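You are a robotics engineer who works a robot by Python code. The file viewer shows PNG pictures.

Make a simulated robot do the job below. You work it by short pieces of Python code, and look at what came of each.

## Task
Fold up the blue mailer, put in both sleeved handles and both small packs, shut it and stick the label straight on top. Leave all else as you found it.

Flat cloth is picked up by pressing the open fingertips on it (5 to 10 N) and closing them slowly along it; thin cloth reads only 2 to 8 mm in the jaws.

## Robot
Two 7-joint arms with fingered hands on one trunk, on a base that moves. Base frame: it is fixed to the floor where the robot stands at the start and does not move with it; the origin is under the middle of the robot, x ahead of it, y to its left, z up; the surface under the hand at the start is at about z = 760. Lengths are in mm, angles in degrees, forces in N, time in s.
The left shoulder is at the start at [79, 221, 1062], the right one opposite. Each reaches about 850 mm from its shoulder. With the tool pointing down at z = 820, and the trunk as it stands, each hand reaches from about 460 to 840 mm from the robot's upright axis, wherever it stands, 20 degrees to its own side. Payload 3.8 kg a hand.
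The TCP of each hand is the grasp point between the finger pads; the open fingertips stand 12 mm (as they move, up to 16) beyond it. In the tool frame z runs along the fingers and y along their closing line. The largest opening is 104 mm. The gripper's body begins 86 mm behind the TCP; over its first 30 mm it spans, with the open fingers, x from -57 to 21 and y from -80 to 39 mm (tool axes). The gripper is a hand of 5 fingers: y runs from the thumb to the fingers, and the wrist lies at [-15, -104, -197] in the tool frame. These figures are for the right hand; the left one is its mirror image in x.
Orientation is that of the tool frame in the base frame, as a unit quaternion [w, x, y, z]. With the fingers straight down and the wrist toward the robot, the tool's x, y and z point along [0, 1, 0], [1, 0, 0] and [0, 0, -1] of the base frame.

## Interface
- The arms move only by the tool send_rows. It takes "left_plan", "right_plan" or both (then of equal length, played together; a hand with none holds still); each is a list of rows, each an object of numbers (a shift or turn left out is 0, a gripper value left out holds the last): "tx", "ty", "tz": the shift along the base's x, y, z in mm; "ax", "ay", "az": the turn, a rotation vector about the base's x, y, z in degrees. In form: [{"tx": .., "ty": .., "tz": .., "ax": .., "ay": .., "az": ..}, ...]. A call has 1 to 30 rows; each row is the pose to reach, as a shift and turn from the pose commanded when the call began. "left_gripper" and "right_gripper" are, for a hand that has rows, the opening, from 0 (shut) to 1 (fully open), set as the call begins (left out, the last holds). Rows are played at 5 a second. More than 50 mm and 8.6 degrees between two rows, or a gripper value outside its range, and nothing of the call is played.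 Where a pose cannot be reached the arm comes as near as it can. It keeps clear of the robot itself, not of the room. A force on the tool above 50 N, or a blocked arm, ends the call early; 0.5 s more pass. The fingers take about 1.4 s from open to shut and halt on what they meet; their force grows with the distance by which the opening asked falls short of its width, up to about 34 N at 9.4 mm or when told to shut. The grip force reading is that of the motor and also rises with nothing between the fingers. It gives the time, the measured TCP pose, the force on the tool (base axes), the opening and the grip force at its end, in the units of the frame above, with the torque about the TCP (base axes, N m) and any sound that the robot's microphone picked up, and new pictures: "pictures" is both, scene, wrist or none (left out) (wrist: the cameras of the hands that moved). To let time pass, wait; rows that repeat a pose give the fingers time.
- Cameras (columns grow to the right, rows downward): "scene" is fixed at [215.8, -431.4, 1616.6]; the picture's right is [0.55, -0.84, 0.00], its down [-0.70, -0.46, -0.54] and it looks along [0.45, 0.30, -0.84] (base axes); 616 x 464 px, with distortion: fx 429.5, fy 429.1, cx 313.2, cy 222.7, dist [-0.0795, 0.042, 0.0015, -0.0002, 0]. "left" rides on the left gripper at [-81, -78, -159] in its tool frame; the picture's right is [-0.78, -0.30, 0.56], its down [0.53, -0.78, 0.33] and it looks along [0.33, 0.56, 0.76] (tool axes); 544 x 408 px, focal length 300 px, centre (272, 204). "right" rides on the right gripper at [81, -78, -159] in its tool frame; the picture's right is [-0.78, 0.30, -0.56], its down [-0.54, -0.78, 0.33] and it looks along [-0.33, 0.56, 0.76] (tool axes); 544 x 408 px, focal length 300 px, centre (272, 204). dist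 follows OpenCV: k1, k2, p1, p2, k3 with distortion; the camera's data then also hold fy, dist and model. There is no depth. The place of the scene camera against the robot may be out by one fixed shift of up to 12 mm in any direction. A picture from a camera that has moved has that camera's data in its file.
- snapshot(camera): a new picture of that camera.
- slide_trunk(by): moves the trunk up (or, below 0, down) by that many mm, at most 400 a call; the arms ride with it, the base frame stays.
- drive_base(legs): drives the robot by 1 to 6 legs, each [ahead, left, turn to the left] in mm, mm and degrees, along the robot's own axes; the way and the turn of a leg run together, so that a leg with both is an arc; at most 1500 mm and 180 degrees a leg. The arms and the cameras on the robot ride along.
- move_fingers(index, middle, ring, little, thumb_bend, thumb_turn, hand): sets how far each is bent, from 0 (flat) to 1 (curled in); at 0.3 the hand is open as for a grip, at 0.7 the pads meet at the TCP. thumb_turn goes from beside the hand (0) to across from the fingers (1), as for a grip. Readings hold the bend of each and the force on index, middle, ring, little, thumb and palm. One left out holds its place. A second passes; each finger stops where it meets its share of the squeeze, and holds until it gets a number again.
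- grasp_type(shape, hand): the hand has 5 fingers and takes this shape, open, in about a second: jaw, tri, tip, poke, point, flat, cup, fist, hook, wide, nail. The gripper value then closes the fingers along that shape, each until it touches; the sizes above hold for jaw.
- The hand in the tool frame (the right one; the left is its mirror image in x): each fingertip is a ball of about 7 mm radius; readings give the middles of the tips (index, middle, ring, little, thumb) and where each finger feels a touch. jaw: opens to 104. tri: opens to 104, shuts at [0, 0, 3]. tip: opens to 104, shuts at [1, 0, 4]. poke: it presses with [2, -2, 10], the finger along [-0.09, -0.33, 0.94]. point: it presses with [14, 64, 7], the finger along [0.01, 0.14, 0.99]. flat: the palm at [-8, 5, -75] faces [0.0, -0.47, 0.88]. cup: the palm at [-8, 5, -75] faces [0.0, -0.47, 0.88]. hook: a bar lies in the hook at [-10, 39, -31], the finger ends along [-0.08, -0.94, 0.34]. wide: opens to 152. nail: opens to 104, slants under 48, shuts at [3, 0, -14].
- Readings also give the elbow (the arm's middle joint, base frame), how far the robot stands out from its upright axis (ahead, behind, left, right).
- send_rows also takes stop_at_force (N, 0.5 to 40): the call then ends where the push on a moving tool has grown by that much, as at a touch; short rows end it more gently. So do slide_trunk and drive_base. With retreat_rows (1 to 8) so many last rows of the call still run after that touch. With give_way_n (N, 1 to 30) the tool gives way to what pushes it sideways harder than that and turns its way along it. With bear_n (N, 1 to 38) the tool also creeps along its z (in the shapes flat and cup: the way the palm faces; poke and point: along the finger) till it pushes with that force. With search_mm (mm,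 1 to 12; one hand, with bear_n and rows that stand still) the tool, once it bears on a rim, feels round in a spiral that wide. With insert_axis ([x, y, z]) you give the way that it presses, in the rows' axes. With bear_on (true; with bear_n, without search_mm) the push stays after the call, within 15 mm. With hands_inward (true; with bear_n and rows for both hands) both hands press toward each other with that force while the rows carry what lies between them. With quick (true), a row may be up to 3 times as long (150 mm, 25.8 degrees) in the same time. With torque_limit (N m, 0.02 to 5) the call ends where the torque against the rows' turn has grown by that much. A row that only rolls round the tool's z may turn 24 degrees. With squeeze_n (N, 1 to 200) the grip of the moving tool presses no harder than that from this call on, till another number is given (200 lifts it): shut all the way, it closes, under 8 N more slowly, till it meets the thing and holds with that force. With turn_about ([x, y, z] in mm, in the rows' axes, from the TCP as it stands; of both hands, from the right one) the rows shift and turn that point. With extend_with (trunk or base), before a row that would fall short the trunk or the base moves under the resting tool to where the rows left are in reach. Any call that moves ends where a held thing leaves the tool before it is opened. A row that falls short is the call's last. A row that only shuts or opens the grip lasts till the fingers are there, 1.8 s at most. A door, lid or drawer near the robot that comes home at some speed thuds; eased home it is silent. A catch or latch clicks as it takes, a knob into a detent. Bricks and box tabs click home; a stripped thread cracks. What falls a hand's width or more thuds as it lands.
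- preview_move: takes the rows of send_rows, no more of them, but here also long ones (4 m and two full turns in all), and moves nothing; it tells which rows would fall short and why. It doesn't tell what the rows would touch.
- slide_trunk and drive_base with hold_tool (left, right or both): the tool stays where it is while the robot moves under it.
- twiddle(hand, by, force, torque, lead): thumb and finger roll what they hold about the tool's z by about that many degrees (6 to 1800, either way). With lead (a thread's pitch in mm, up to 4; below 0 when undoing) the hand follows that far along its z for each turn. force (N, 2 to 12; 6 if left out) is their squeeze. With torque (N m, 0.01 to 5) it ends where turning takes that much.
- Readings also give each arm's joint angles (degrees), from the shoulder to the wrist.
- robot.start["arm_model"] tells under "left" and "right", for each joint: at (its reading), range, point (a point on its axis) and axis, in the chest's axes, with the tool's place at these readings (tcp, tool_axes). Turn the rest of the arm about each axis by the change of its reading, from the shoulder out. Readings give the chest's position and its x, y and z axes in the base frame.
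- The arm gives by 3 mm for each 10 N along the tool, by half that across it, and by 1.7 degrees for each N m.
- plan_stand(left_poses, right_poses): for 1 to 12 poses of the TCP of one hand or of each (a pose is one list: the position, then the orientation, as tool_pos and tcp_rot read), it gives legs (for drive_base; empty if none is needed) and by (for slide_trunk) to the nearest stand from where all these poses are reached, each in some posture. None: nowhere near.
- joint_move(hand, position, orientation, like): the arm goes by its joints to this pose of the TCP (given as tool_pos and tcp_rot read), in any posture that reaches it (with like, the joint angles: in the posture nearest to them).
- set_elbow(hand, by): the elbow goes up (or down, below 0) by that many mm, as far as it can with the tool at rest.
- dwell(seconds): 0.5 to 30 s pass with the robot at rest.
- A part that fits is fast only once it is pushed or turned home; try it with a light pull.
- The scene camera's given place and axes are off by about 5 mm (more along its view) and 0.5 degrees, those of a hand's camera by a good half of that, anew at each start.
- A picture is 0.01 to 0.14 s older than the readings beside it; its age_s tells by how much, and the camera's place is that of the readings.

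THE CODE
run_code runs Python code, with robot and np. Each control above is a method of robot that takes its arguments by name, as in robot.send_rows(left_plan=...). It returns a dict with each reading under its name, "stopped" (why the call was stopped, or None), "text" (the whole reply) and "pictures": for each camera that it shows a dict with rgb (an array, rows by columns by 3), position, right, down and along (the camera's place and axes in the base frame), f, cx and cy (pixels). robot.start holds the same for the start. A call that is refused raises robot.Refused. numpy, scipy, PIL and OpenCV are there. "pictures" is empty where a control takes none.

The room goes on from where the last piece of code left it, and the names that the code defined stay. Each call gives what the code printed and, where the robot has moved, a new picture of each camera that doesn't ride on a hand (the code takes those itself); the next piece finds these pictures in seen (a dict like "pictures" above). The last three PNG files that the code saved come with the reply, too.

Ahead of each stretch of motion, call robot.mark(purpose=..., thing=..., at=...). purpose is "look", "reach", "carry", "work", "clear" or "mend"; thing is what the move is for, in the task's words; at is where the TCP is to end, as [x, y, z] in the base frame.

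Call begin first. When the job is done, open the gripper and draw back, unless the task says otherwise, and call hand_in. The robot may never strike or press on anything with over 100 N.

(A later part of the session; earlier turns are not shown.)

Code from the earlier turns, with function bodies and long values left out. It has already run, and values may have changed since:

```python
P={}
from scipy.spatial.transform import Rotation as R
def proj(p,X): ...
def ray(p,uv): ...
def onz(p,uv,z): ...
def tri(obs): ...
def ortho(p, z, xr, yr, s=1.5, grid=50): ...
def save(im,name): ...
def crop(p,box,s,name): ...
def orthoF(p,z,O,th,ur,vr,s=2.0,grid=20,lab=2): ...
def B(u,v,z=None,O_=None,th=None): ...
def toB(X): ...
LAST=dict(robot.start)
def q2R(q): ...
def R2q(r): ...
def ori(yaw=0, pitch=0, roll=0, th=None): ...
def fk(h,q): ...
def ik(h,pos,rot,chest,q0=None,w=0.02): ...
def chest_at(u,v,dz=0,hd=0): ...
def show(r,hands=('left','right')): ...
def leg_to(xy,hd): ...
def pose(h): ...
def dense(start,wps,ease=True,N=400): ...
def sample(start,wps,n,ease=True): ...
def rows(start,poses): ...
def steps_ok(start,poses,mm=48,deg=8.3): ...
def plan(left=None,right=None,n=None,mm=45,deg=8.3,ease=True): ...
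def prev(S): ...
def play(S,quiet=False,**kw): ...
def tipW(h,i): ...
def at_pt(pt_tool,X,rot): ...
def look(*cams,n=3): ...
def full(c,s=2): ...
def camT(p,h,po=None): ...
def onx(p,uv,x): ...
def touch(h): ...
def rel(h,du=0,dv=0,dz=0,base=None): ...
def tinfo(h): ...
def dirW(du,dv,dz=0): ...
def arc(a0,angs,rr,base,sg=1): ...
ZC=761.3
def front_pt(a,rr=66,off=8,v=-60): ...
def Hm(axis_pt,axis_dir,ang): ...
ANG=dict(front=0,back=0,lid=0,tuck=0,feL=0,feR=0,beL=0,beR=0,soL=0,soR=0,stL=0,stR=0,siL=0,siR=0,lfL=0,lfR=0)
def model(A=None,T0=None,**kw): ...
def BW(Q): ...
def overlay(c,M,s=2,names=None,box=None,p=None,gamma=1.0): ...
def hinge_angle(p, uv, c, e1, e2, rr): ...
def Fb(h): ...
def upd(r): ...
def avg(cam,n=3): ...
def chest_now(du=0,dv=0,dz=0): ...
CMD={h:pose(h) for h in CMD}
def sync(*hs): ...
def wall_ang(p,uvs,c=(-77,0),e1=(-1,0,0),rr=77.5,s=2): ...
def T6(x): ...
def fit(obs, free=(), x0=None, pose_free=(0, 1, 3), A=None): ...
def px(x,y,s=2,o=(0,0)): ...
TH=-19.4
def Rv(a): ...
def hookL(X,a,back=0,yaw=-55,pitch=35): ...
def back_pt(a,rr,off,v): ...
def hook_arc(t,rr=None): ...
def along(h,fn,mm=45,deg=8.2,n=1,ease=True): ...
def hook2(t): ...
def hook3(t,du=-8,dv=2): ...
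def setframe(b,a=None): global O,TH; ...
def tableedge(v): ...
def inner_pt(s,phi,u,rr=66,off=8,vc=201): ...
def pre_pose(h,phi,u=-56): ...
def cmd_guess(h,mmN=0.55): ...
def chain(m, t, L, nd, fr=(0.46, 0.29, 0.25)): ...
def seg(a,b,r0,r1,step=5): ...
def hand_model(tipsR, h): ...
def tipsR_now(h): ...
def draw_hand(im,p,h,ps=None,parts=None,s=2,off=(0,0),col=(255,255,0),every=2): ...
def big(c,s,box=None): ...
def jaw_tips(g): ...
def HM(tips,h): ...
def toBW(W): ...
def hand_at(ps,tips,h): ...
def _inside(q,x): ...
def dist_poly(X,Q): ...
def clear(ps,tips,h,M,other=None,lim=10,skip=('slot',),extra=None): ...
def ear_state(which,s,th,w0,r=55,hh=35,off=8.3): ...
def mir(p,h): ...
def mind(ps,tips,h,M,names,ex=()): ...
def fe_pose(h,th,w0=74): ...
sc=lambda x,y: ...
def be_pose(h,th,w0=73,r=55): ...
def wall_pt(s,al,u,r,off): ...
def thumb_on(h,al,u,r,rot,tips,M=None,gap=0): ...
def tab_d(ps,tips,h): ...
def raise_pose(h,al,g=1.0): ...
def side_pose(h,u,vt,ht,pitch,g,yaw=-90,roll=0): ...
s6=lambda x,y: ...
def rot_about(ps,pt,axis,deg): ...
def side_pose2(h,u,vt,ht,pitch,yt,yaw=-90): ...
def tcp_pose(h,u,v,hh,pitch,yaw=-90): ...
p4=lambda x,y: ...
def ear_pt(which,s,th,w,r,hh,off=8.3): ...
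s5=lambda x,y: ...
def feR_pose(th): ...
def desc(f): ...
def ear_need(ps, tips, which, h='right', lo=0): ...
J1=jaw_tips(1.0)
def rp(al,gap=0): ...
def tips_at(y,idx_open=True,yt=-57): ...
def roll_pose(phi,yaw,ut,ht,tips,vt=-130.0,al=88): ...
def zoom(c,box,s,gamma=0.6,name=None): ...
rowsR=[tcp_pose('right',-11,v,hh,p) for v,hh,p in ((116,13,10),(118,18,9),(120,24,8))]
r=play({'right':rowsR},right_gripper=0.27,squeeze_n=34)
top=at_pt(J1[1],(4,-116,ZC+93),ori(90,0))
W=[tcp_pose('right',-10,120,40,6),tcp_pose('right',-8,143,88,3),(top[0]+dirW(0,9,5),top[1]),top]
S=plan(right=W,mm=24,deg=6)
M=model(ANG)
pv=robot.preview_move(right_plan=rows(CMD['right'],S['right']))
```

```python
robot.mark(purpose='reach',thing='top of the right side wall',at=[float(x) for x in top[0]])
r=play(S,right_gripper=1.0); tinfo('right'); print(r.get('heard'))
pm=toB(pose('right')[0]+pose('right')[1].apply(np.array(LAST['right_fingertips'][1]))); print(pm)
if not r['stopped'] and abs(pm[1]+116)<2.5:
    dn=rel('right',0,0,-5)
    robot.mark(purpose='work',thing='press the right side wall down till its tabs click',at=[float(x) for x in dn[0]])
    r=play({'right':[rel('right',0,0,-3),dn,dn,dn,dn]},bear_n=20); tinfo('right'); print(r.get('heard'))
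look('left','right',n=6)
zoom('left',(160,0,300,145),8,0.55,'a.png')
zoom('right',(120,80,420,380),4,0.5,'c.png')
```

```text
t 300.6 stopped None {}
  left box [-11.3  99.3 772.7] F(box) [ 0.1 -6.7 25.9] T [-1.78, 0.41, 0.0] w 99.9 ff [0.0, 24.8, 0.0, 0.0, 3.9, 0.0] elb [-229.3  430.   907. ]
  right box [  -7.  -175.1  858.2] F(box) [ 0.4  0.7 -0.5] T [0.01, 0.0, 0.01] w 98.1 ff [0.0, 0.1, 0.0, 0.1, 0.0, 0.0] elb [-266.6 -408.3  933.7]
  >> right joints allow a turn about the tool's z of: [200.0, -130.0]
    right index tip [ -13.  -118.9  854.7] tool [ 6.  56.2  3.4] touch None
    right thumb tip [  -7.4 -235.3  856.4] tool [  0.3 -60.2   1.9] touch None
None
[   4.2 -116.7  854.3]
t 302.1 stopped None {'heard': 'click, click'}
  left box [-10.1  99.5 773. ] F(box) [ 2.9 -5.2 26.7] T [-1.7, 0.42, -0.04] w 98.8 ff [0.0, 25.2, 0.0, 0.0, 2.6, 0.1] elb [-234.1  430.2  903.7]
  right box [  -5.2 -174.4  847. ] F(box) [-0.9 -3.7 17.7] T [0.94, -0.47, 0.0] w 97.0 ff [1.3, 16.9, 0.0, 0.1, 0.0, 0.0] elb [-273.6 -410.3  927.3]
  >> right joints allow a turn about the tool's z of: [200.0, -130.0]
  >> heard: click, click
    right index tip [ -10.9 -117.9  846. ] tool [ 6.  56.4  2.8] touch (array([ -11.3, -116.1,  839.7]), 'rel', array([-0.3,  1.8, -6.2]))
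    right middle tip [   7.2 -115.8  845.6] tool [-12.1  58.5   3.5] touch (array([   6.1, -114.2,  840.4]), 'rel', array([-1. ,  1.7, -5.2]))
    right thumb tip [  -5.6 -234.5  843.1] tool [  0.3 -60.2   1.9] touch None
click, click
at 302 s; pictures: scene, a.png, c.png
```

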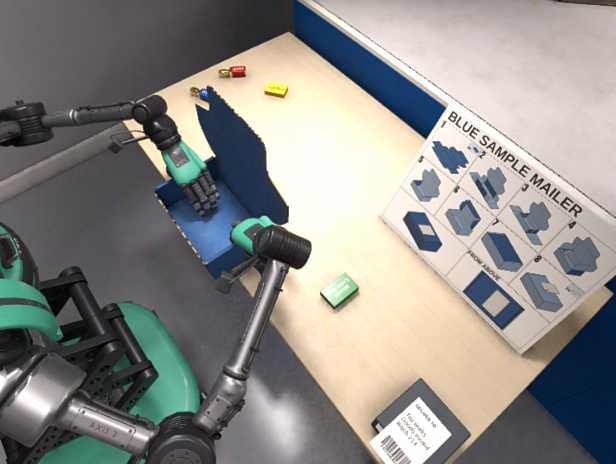

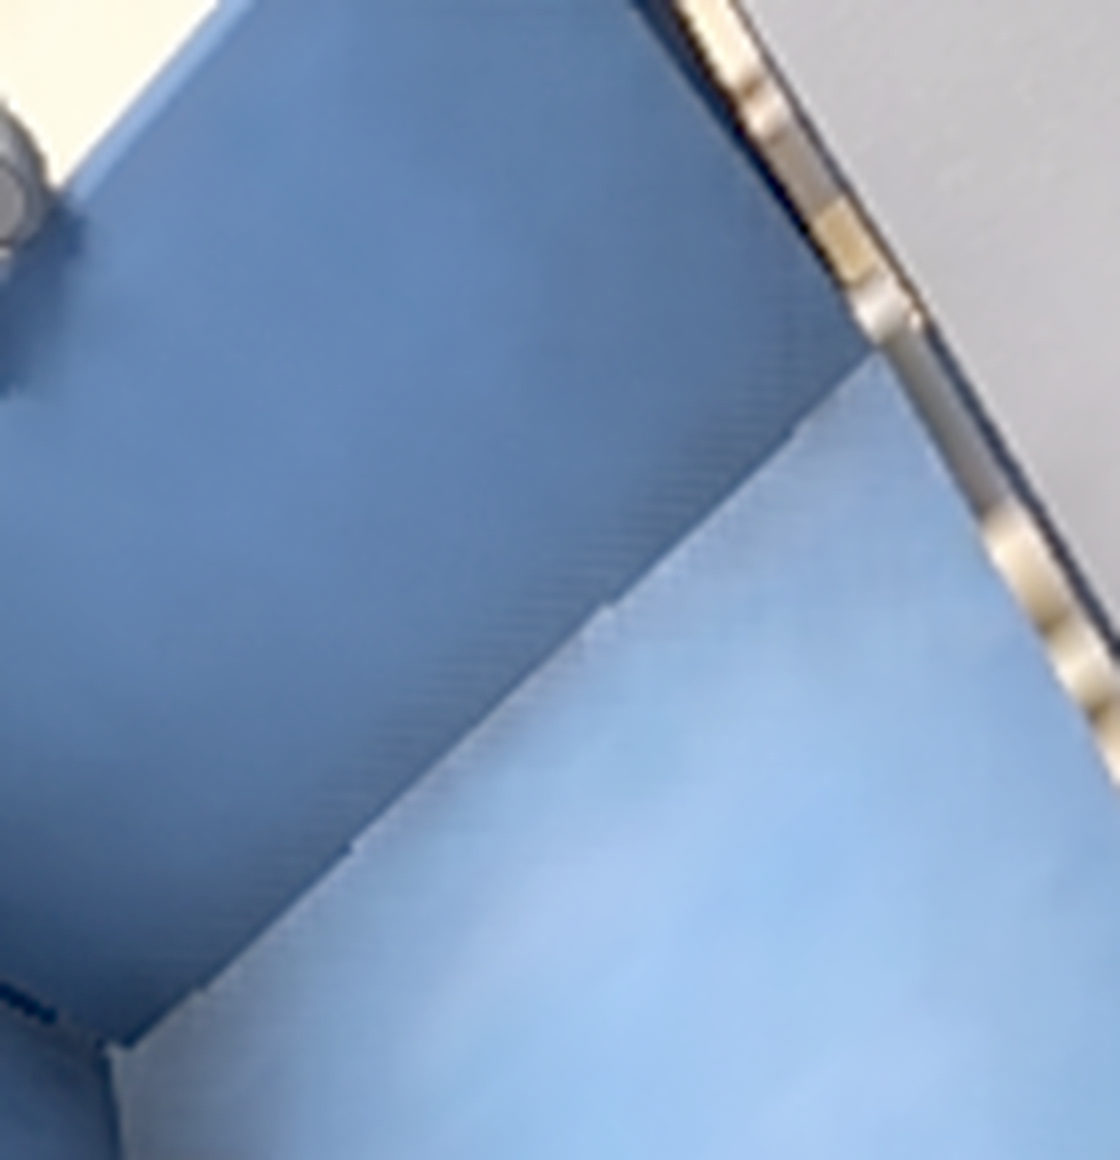

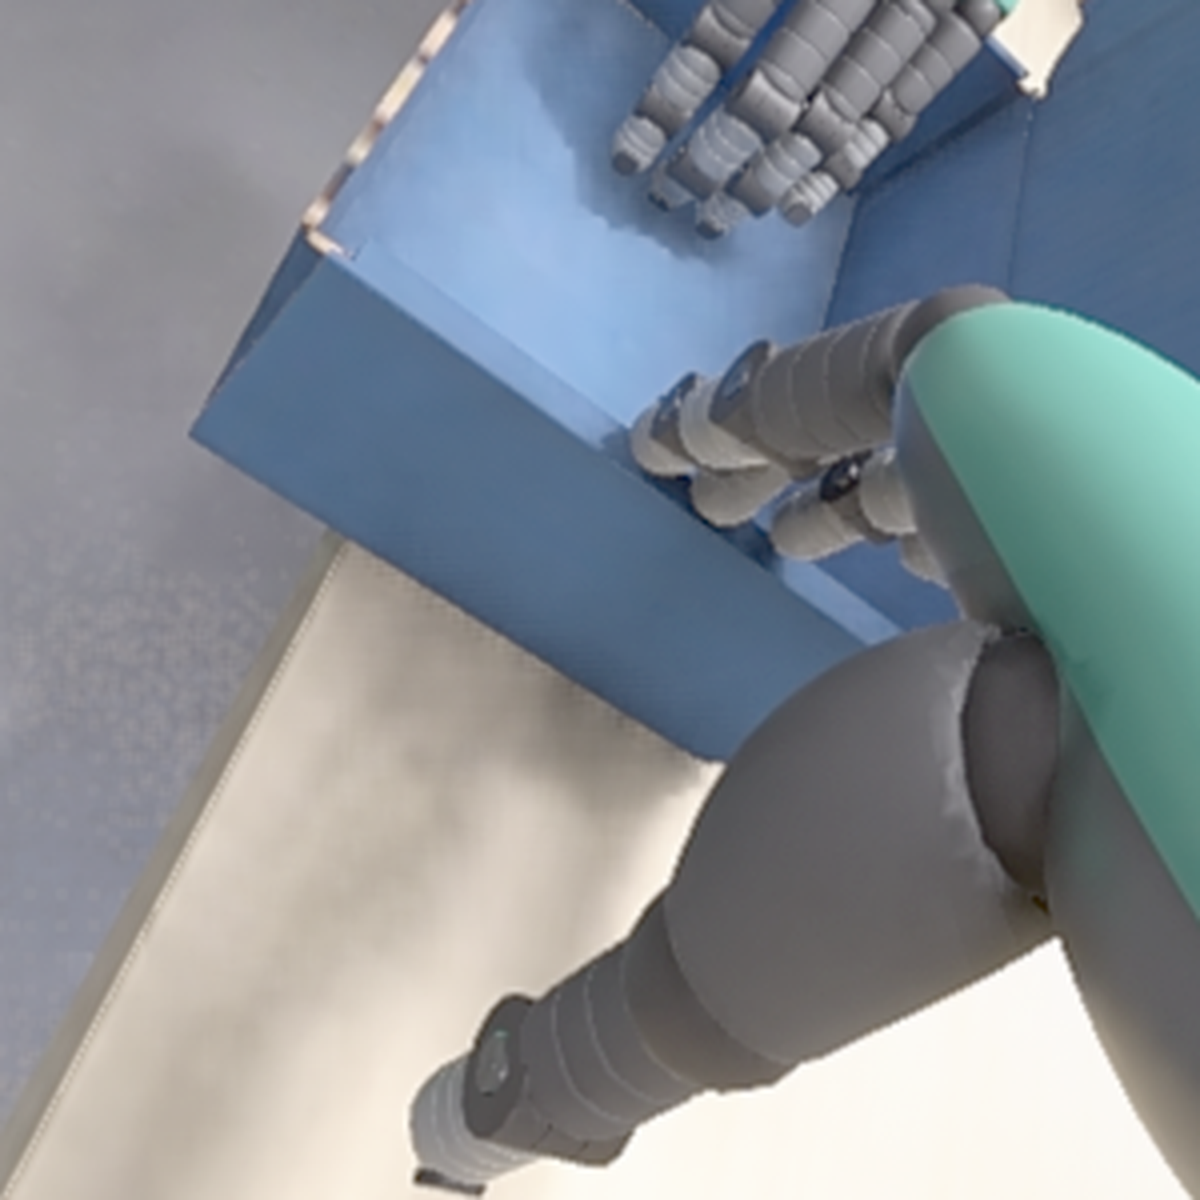

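```python
look('scene',n=8)
print(LAST['stands out'],LAST['robot x, y, heading'],LAST['trunk travel left (down, up)'],LAST['chest position'],LAST['chest axes'])
zoom('scene',(180,55,300,110),12,0.9,'a.png')
zoom('scene',(310,262,370,318),14,0.9,'b.png')
zoom('scene',(355,365,485,464),10,0.9,'c.png')
```

```text
[543.0, 382.0, 471.0, 528.0] [95.5, 240.6, -18.0] [-149.0, 307.0] [127.6, 228.9, 1071.1] [[0.9236, -0.2992, -0.2396], [0.3083, 0.9513, 0.0004], [0.2278, -0.0743, 0.9709]]
at 302 s; pictures: a.png, b.png, c.png
```

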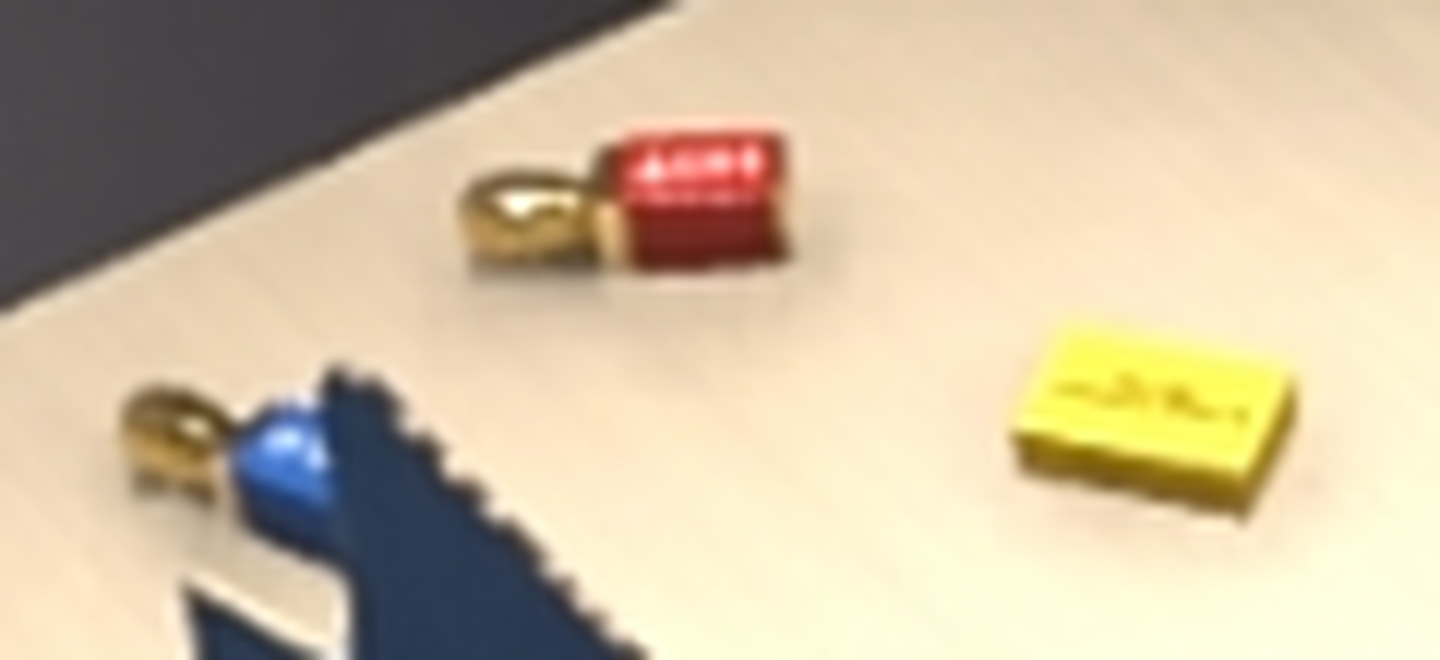

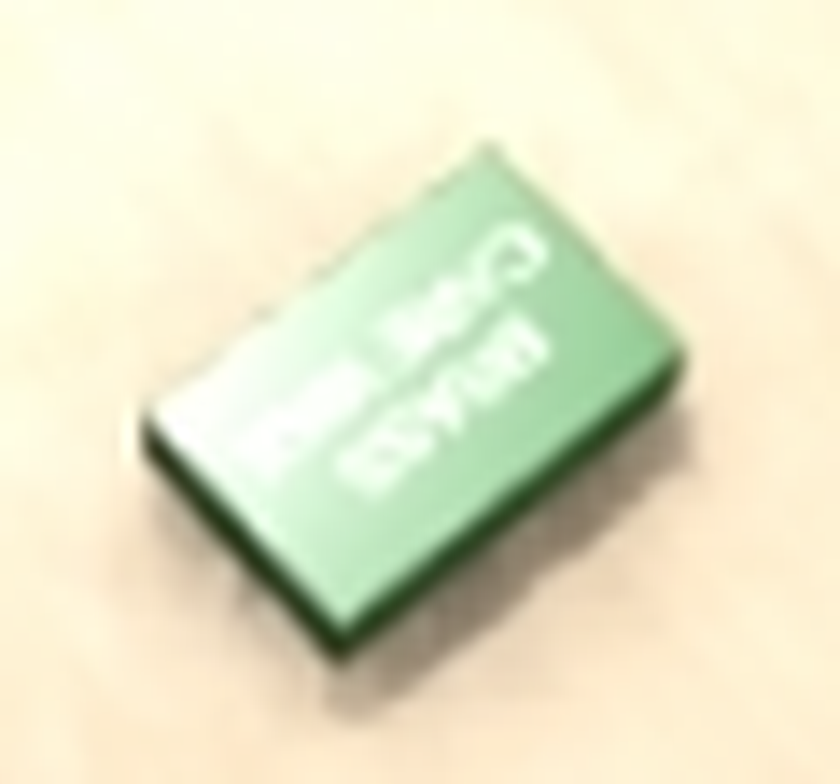

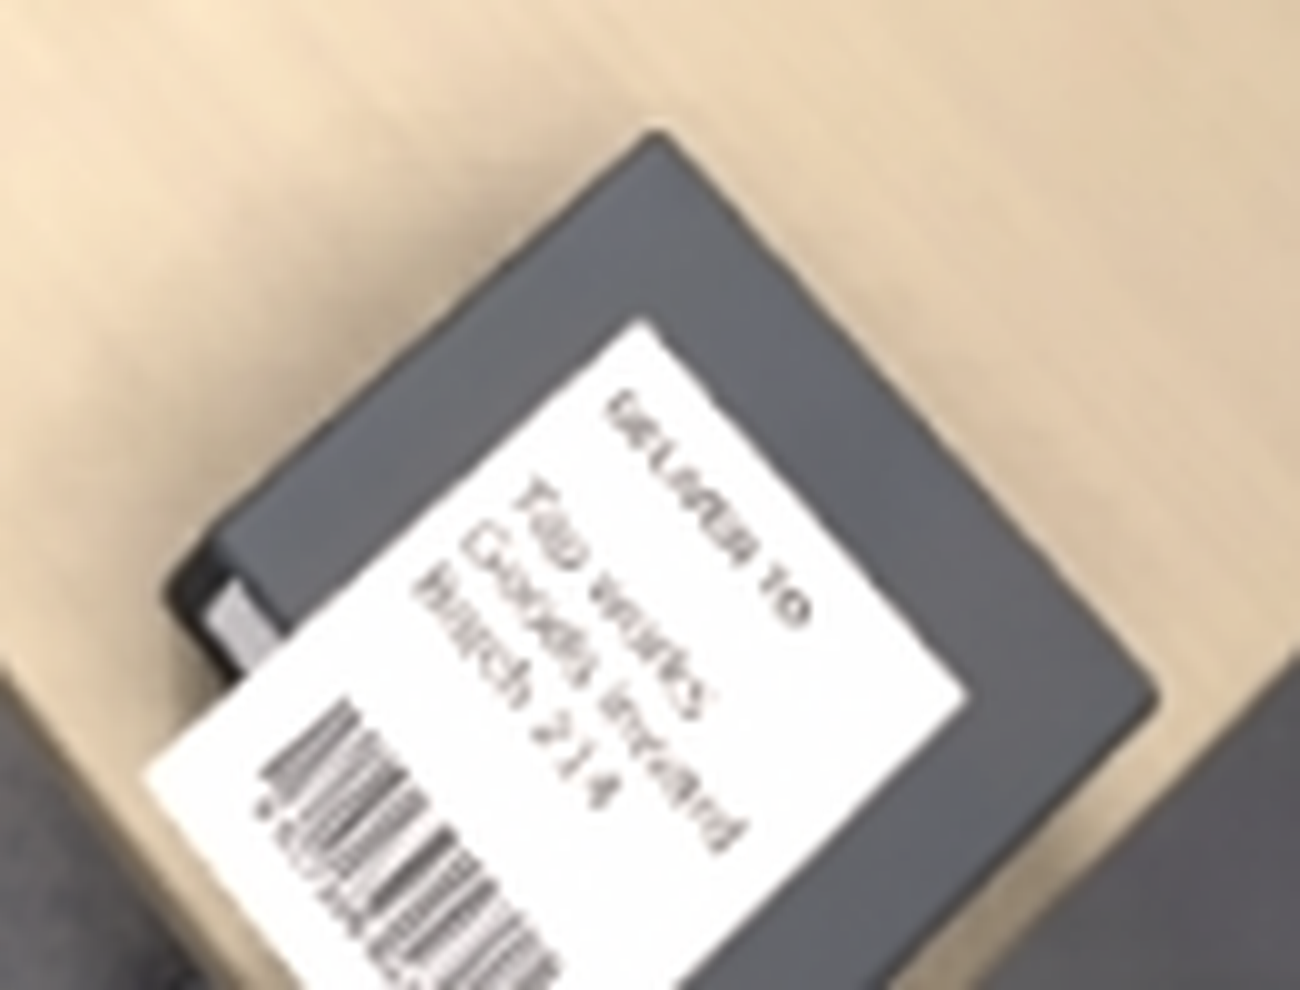

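```python
def zp(x,y,s,o): return ((x+0.5)/s-0.5+o[0],(y+0.5)/s-0.5+o[1])
sp=P['scene']
def sB(x,y,s,o,z): return toB(onz(sp,zp(x,y,s,o),z))
oa=(180,55)
print('yellow top',[sB(x,y,12,oa,783) for x,y in ((1070,320),(1297,372),(1245,475),(1010,428))])
print('yellow bot',[sB(x,y,12,oa,760.7) for x,y in ((1245,518),(1020,472))])
print('hot top',[sB(x,y,12,oa,793) for x,y in ((620,132),(780,128),(780,200),(625,207))],'bot',[sB(x,y,12,oa,761) for x,y in ((632,275),(788,268))],'knob',sB(458,215,12,oa,777),sB(525,215,12,oa,777))
print('cold',[sB(x,y,12,oa,793) for x,y in ((238,462),(285,402))],'knob',sB(118,420,12,oa,777),sB(172,435,12,oa,777))
ob=(310,262)
for z in (780,790): print('green',z,[sB(x,y,14,ob,z) for x,y in ((488,140),(686,348),(343,626),(145,412))])
print('green bot',sB(340,668,14,ob,760.7))
oc=(355,365)
for z in (800,830): print('label',z,[sB(x,y,10,oc,z) for x,y in ((640,318),(970,695),(143,775))],'disp',[sB(x,y,10,oc,z) for x,y in ((657,128),(1160,695),(215,528))])
print('robot',toB(np.array([95.5,240.6,0])))
print('board',[toB(onz(sp,uv,760.7)) for uv in ((380,216),(520,353))])
```

```text
yellow top [array([373.5, 319.9, 783. ]), array([405.7, 269.5, 783. ]), array([373.7, 246.8, 783. ]), array([339.3, 295.8, 783. ])]
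yellow bot [array([378.9, 256.1, 760.7]), array([345.5, 304.2, 760.7])]
hot top [array([320.3, 440.2, 793. ]), array([352.6, 416.2, 793. ]), array([337. , 392.1, 793. ]), array([305.5, 414. , 793. ])] bot [array([310.6, 428.2, 761. ]), array([343.2, 405.5, 761. ])] knob [279.9 457.4 777. ] [293.2 446.6 777. ]
cold [array([182.8, 390.9, 793. ]), array([202.5, 402.8, 793. ])] knob [174.2 442.2 777. ] [181.8 428.8 777. ]
green 780 [array([ 146.9, -289.5,  780. ]), array([ 147.8, -334.3,  780. ]), array([  79.1, -336.6,  780. ]), array([  77.5, -292.3,  780. ])]
green 790 [array([ 143.2, -292.9,  790. ]), array([ 144.1, -337.2,  790. ]), array([  76.3, -339.5,  790. ]), array([  74.7, -295.7,  790. ])]
green bot [  80.1 -336.   760.7]
label 800 [array([  82.8, -569.9,  800. ]), array([  83. , -650.4,  800. ]), array([ -37.3, -570.1,  800. ])] disp [array([ 109.2, -548. ,  800. ]), array([ 108.8, -671.3,  800. ]), array([  -0.9, -548.3,  800. ])]
label 830 [array([  73.9, -569.9,  830. ]), array([  74. , -647.5,  830. ]), array([ -41.8, -570.1,  830. ])] disp [array([  99.2, -548.9,  830. ]), array([  98.9, -667.6,  830. ]), array([  -6.8, -549.1,  830. ])]
robot [-486.1   35.1    0. ]
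board [array([ 315.7, -223.5,  760.7]), array([ 313.1, -639.9,  760.7])]
at 302 s; pictures: none, as the robot has not moved
```

```python
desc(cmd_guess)
print(LAST['left_force'],LAST['left_ft_torque'])
pL=pose('left')
try:
    cg=cmd_guess('left'); print(cg)
except Exception as e: print('ERR',e)
print(toB(CMD['left'][0]),toB(pL[0]),np.degrees((CMD['left'][1]*pL[1].inv()).as_rotvec()))
def eul(rot): 
    m=(R.from_euler('z',-TH,degrees=True)*rot).as_matrix()
    y=m[:,1]; z=m[:,2]; x=m[:,0]
    return 'yaw %.1f pitch %.1f xz %.1f'%(np.degrees(np.arctan2(-x[0],x[1])),np.degrees(np.arctan2(y[2],-z[2])),np.degrees(np.arcsin(x[2])))
print(eul(pL[1]),eul(CMD['left'][1]),eul(pose('right')[1]))
p=P['left']
for uv in ((478,128),(484,165),(490,100)):
    print([toB(onz(p,uv,z)) for z in (100,200,300)])
```

```text
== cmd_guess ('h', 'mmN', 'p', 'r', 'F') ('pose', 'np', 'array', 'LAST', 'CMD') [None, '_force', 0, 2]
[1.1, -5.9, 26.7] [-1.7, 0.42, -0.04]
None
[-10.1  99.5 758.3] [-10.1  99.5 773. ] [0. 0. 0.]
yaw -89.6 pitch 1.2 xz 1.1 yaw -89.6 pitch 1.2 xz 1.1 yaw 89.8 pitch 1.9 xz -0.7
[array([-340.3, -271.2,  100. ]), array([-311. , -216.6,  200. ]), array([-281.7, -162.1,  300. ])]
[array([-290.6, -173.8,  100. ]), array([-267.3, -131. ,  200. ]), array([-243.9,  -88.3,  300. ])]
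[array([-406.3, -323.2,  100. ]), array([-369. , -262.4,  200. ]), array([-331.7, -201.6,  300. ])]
at 302 s; pictures: none, as the robot has not moved
```

```python
JL=mir(J1[1],'left')
topL=at_pt(JL,(4,116,ZC+96),ori(-90,0))
W=[tcp_pose('left',-10,101,25,1),tcp_pose('left',-8,128,88,0),(topL[0]+dirW(0,-12,5),topL[1]),topL]
S=plan(left=W,mm=28,deg=6)
M=model(ANG)
for ps in S['left']: print(toB(ps[0]),clear(ps,J1,'left',M,lim=10))
pv=robot.preview_move(left_plan=rows(CMD['left'],S['left'])); print(pv['text'].split('\n')[0])
if 'every row' in pv['text']:
    robot.mark(purpose='reach',thing='top of the left side wall',at=[float(x) for x in topL[0]])
    r=play(S); tinfo('left'); sync('left')
    pm=toB(pose('left')[0]+pose('left')[1].apply(np.array(LAST['left_fingertips'][1]))); print(pm,eul(pose('left')[1]))
look('left','right','scene')
save(overlay('left',M,2,gamma=0.7),'c.png')
save(overlay('right',M,2,gamma=0.7),'b.png')
```

```text
[-10.1 100.  773.5] base:middle 1 soL:thenar 5 stL:thenar 5 table:thumb 2
[ -9.9 102.1 794.1] 
[ -9.2 109.8 819.8] 
[ -8.3 122.9 843.4] 
[ -7.5 140.5 858.7] 
[ -7.  161.2 866.2] 
[ -7.  175.  861.3] stL:middle 10 siL:middle 10
every row is in reach
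t 305.0 stopped None {}
  left box [ -8.  181.8 859.8] F(box) [-0.4 -0.   0.6] T [-0.01, 0.01, -0.05] w 97.9 ff [0.0, 0.0, 0.1, 0.0, 0.1, 0.0] elb [-231.4  459.6  946.2]
  right box [  -6.6 -173.   846.7] F(box) [-3.9 -1.8 18. ] T [0.89, -0.48, 0.21] w 95.4 ff [0.5, 18.0, 0.0, 0.0, 0.0, 0.0] elb [-273.6 -410.3  927.3]
  >> left joints allow a turn about the tool's z of: [140.0, -210.0]
    left index tip [-14.7 124.1 853.2] tool [-6.5 58.1  2.7] touch None
    left thumb tip [ -8.1 241.7 862.3] tool [ -0.2 -59.9   1.7] touch None
[  3.6 123.5 851.4] yaw -90.1 pitch -4.0 xz -1.1
at 305 s; pictures: scene, c.png, b.png
```

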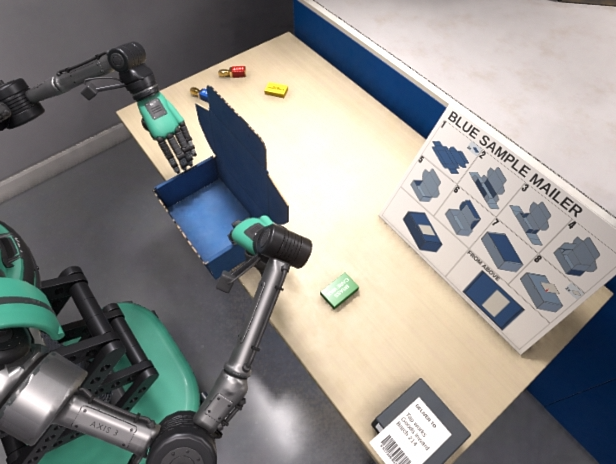

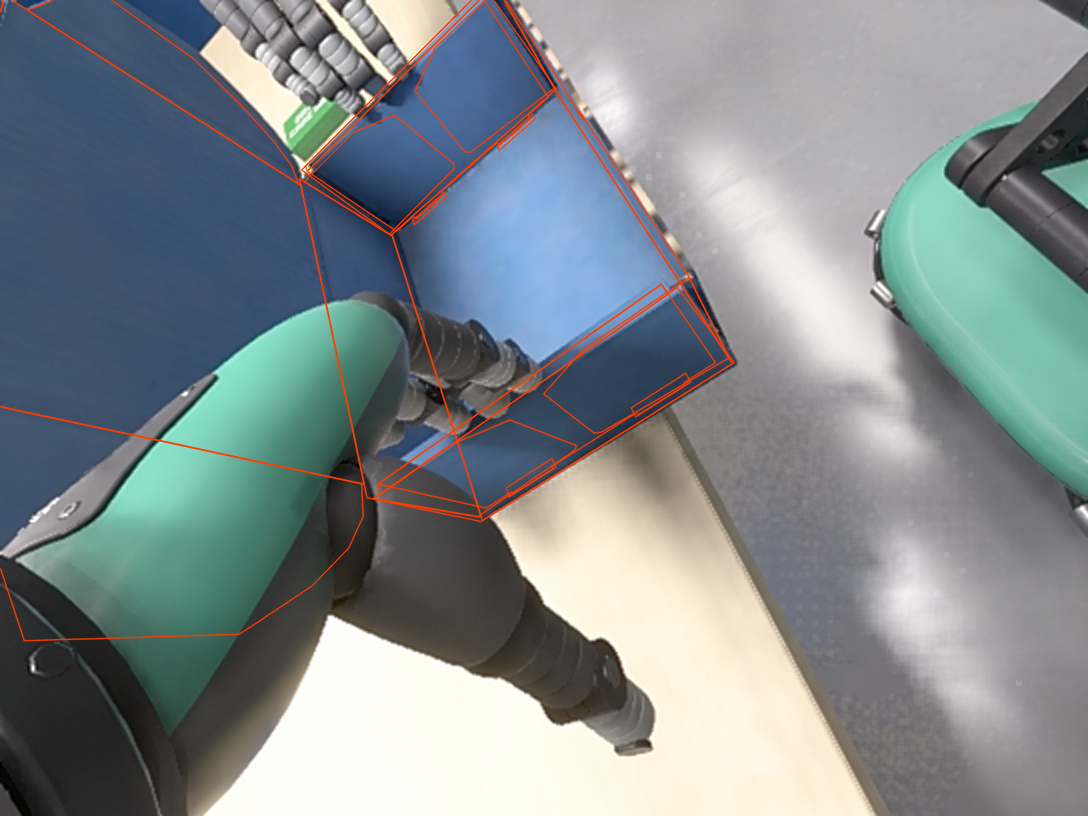

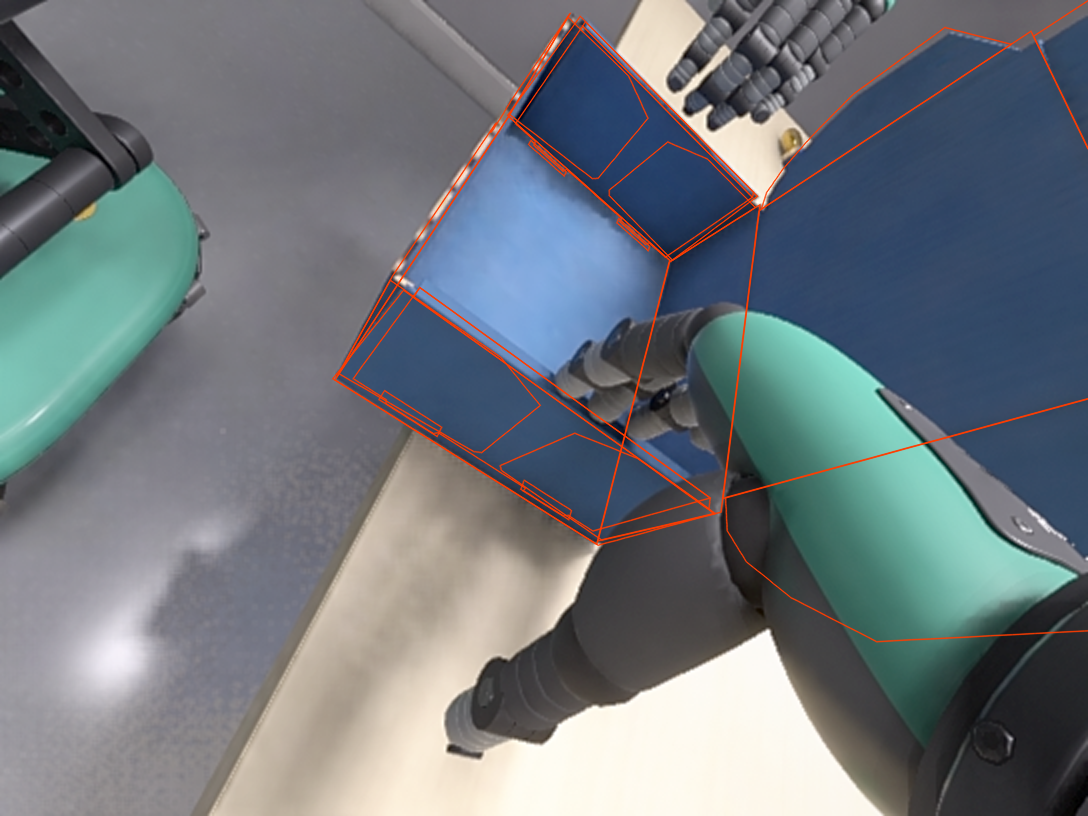

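```python
JLm=np.array(LAST['left_fingertips'][1])
rr=[at_pt(JLm,(4,116,ZC+hh),ori(-90,-1)) for hh in (92,88,84,80,77,75)]
robot.mark(purpose='work',thing='press the left side wall of the mailer home',at=[float(x) for x in rr[2][0]])
r=play({'left':rr},stop_at_force=16); tinfo('left'); print(r.get('heard'))
look('right',n=6)
zoom('right',(240,0,400,150),7,0.5,'b.png')
```

```text
t 307.1 stopped None {}
  left box [ -7.7 174.6 848. ] F(box) [-0.2  1.6 12.7] T [-0.72, 0.16, 0.03] w 97.1 ff [1.4, 11.3, 0.0, 0.0, 0.0, 0.1] elb [-246.2  462.7  938.4]
  right box [  -6.8 -172.9  847. ] F(box) [-2.2 -1.4 17.7] T [0.97, -0.5, 0.07] w 98.4 ff [1.3, 17.3, 0.0, 0.0, 0.0, 0.0] elb [-273.6 -410.3  927.3]
  >> left joints allow a turn about the tool's z of: [140.0, -190.0]
    left index tip [-13.4 115.5 845.1] tool [-5.7 59.   3.5] touch (array([-14. , 115.3, 840.3]), 'rel', array([-0.6, -0.2, -4.8]))
    left middle tip [  3.8 114.8 846.5] tool [11.5 59.7  2.2] touch (array([  3.3, 115.3, 840.7]), 'rel', array([-0.4,  0.4, -5.8]))
    left thumb tip [ -7.8 234.4 845.7] tool [ -0.2 -59.9   1.7] touch None
None
at 307 s; pictures: scene, b.png
```

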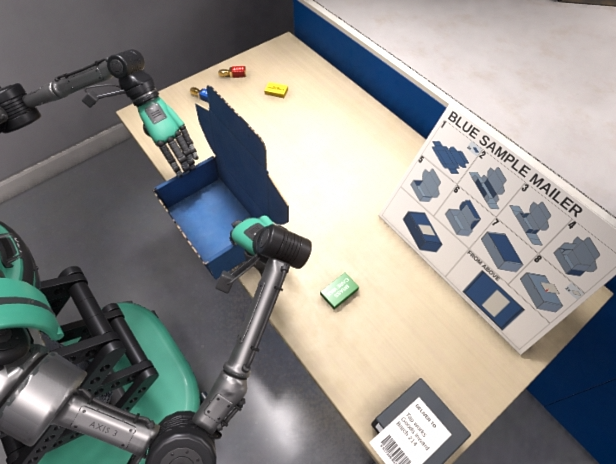

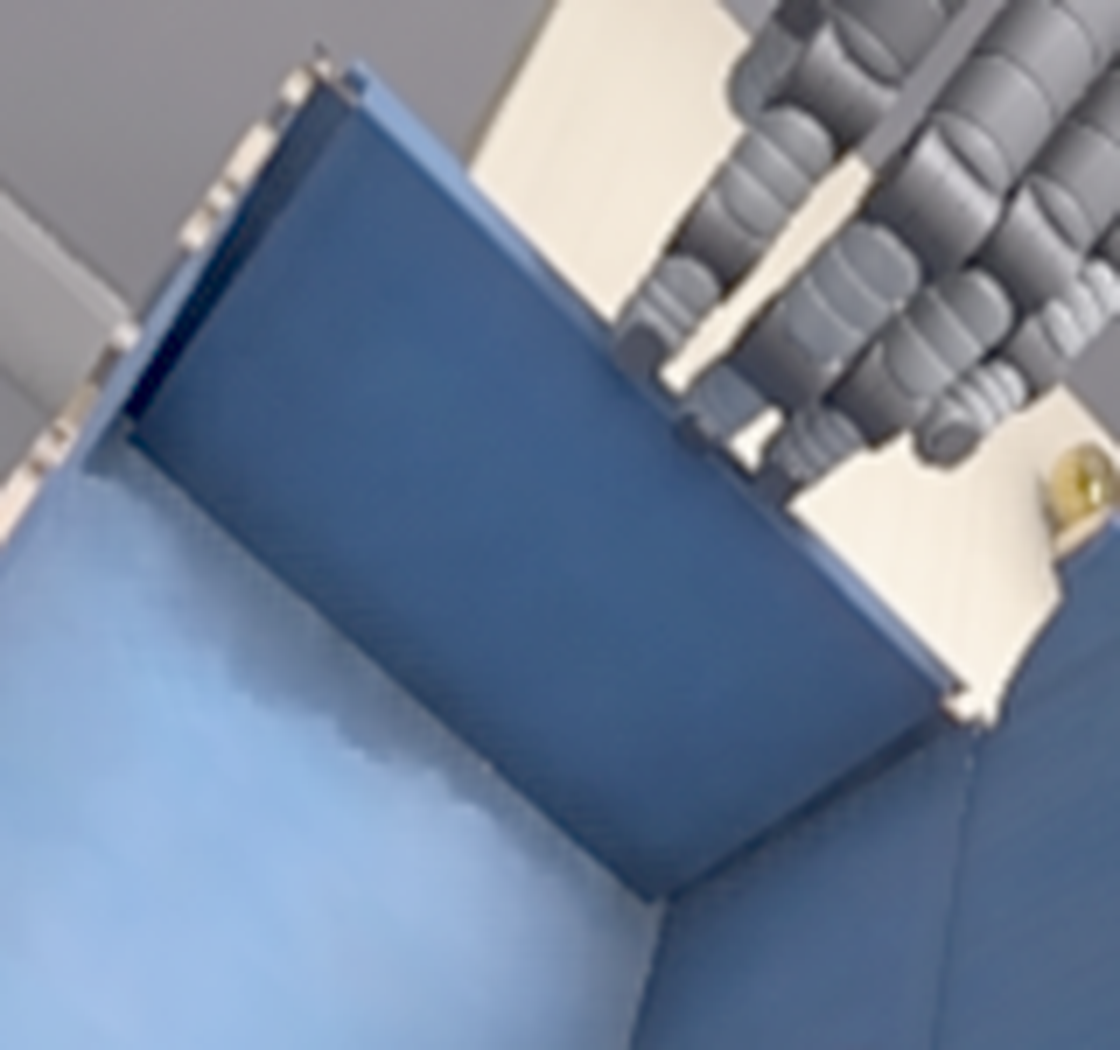

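```python
sh=dirW(150,-50)
tests={'yellow':('left',(378,292,772),ori(33,4)),'hot':('left',(329,415,778),ori(54,8)),'cold':('left',(200,378,778),ori(21,5)),'green':('right',(112,-313,772),ori(90,0)),'green0':('right',(112,-313,772),ori(0,0)),
 'placeL':('left',(160,-20,778),ori(-90,0)),'placeL2':('left',(160,-20,778),ori(-45,0)),'placeL0':('left',(170,-20,778),ori(0,0)),'placeR':('right',(150,-110,775),ori(90,0))}
for n,(h,X,rot) in tests.items():
    ps=(B(*X)-sh,rot)
    pv=robot.preview_move(**{h+'_plan':rows(CMD[h],[ps])}); print(n,pv['text'].split('\n')[0][:230])
```

```text
yellow every row is in reach
hot every row is in reach
cold every row is in reach
green every row is in reach
green0 every row is in reach
placeL every row is in reach
placeL2 every row is in reach
placeL0 every row is in reach
placeR every row is in reach
at 310 s; pictures: scene
```

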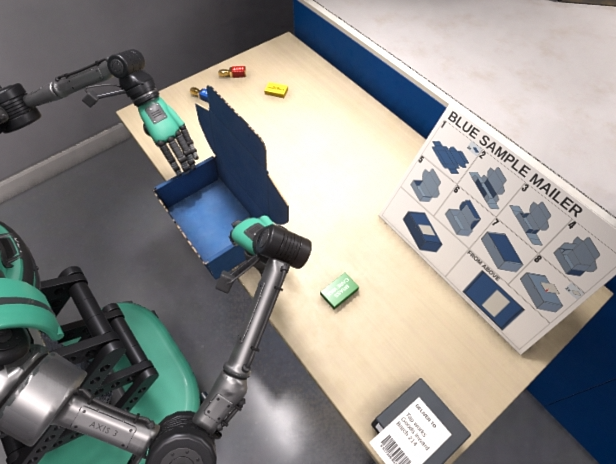

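```python
pL0,pR0=pose('left'),pose('right')
robot.mark(purpose='carry',thing='slide the mailer back onto the table',at=[float(x) for x in pL0[0]+sh])
r=robot.drive_base(legs=[[150,-50,0]]); upd(r); show(r); tinfo('left'); tinfo('right')
print(LAST['robot x, y, heading'], r.get('heard'))
print(toB(pose('left')[0])-toB(pL0[0]),toB(pose('right')[0])-toB(pR0[0]))
look('scene','left','right')
d=(toB(pose('left')[0])-toB(pL0[0])+toB(pose('right')[0])-toB(pR0[0]))/2
M=model(ANG,T6([d[0],d[1],0,0,0,0]))
save(overlay('scene',M,4,None,(170,50,430,330)),'a.png')
save(overlay('left',M,2,gamma=0.7),'c.png')
save(overlay('right',M,2,gamma=0.7),'b.png')
```

```text
t 315.4 stopped None {}
  left box [140.8 124.5 848.6] F(box) [-2.1  0.9 14.1] T [-0.62, 0.34, -0.11] w 97.7 ff [13.7, 0.1, 0.0, 0.0, 0.1, 0.0] elb [-95.7 413.4 935.8]
  right box [ 142.2 -219.4  847.8] F(box) [-2.4  2.7 18.3] T [1.03, -0.31, 0.12] w 95.7 ff [10.2, 8.1, 0.0, 0.1, 0.1, 0.0] elb [-121.8 -458.3  930.3]
    left index tip [134.5  73.5 843.4] tool [-6.  51.   5.8] touch (array([135.7,  73.5, 839.9]), 'rel', array([ 1.2,  0. , -3.5]))
    left thumb tip [141.8 183.4 847.4] tool [  0.7 -58.9   0.4] touch None
    right index tip [ 136.8 -167.5  845.7] tool [ 5.  51.8  4.1] touch (array([ 132.4, -162.1,  839.9]), 'rel', array([-4.4,  5.4, -5.8]))
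    right middle tip [ 152.7 -161.7  846.5] tool [-10.9  57.6   3.6] touch (array([ 150.9, -160.2,  838.8]), 'rel', array([-1.8,  1.5, -7.7]))
    right thumb tip [ 142.  -278.9  843.2] tool [  0.6 -59.6   2.3] touch None
[217.7, 146.7, -17.9] None
[148.5 -50.    0.6] [149.  -46.5   0.8]
at 316 s; pictures: scene, a.png, c.png, b.png
```

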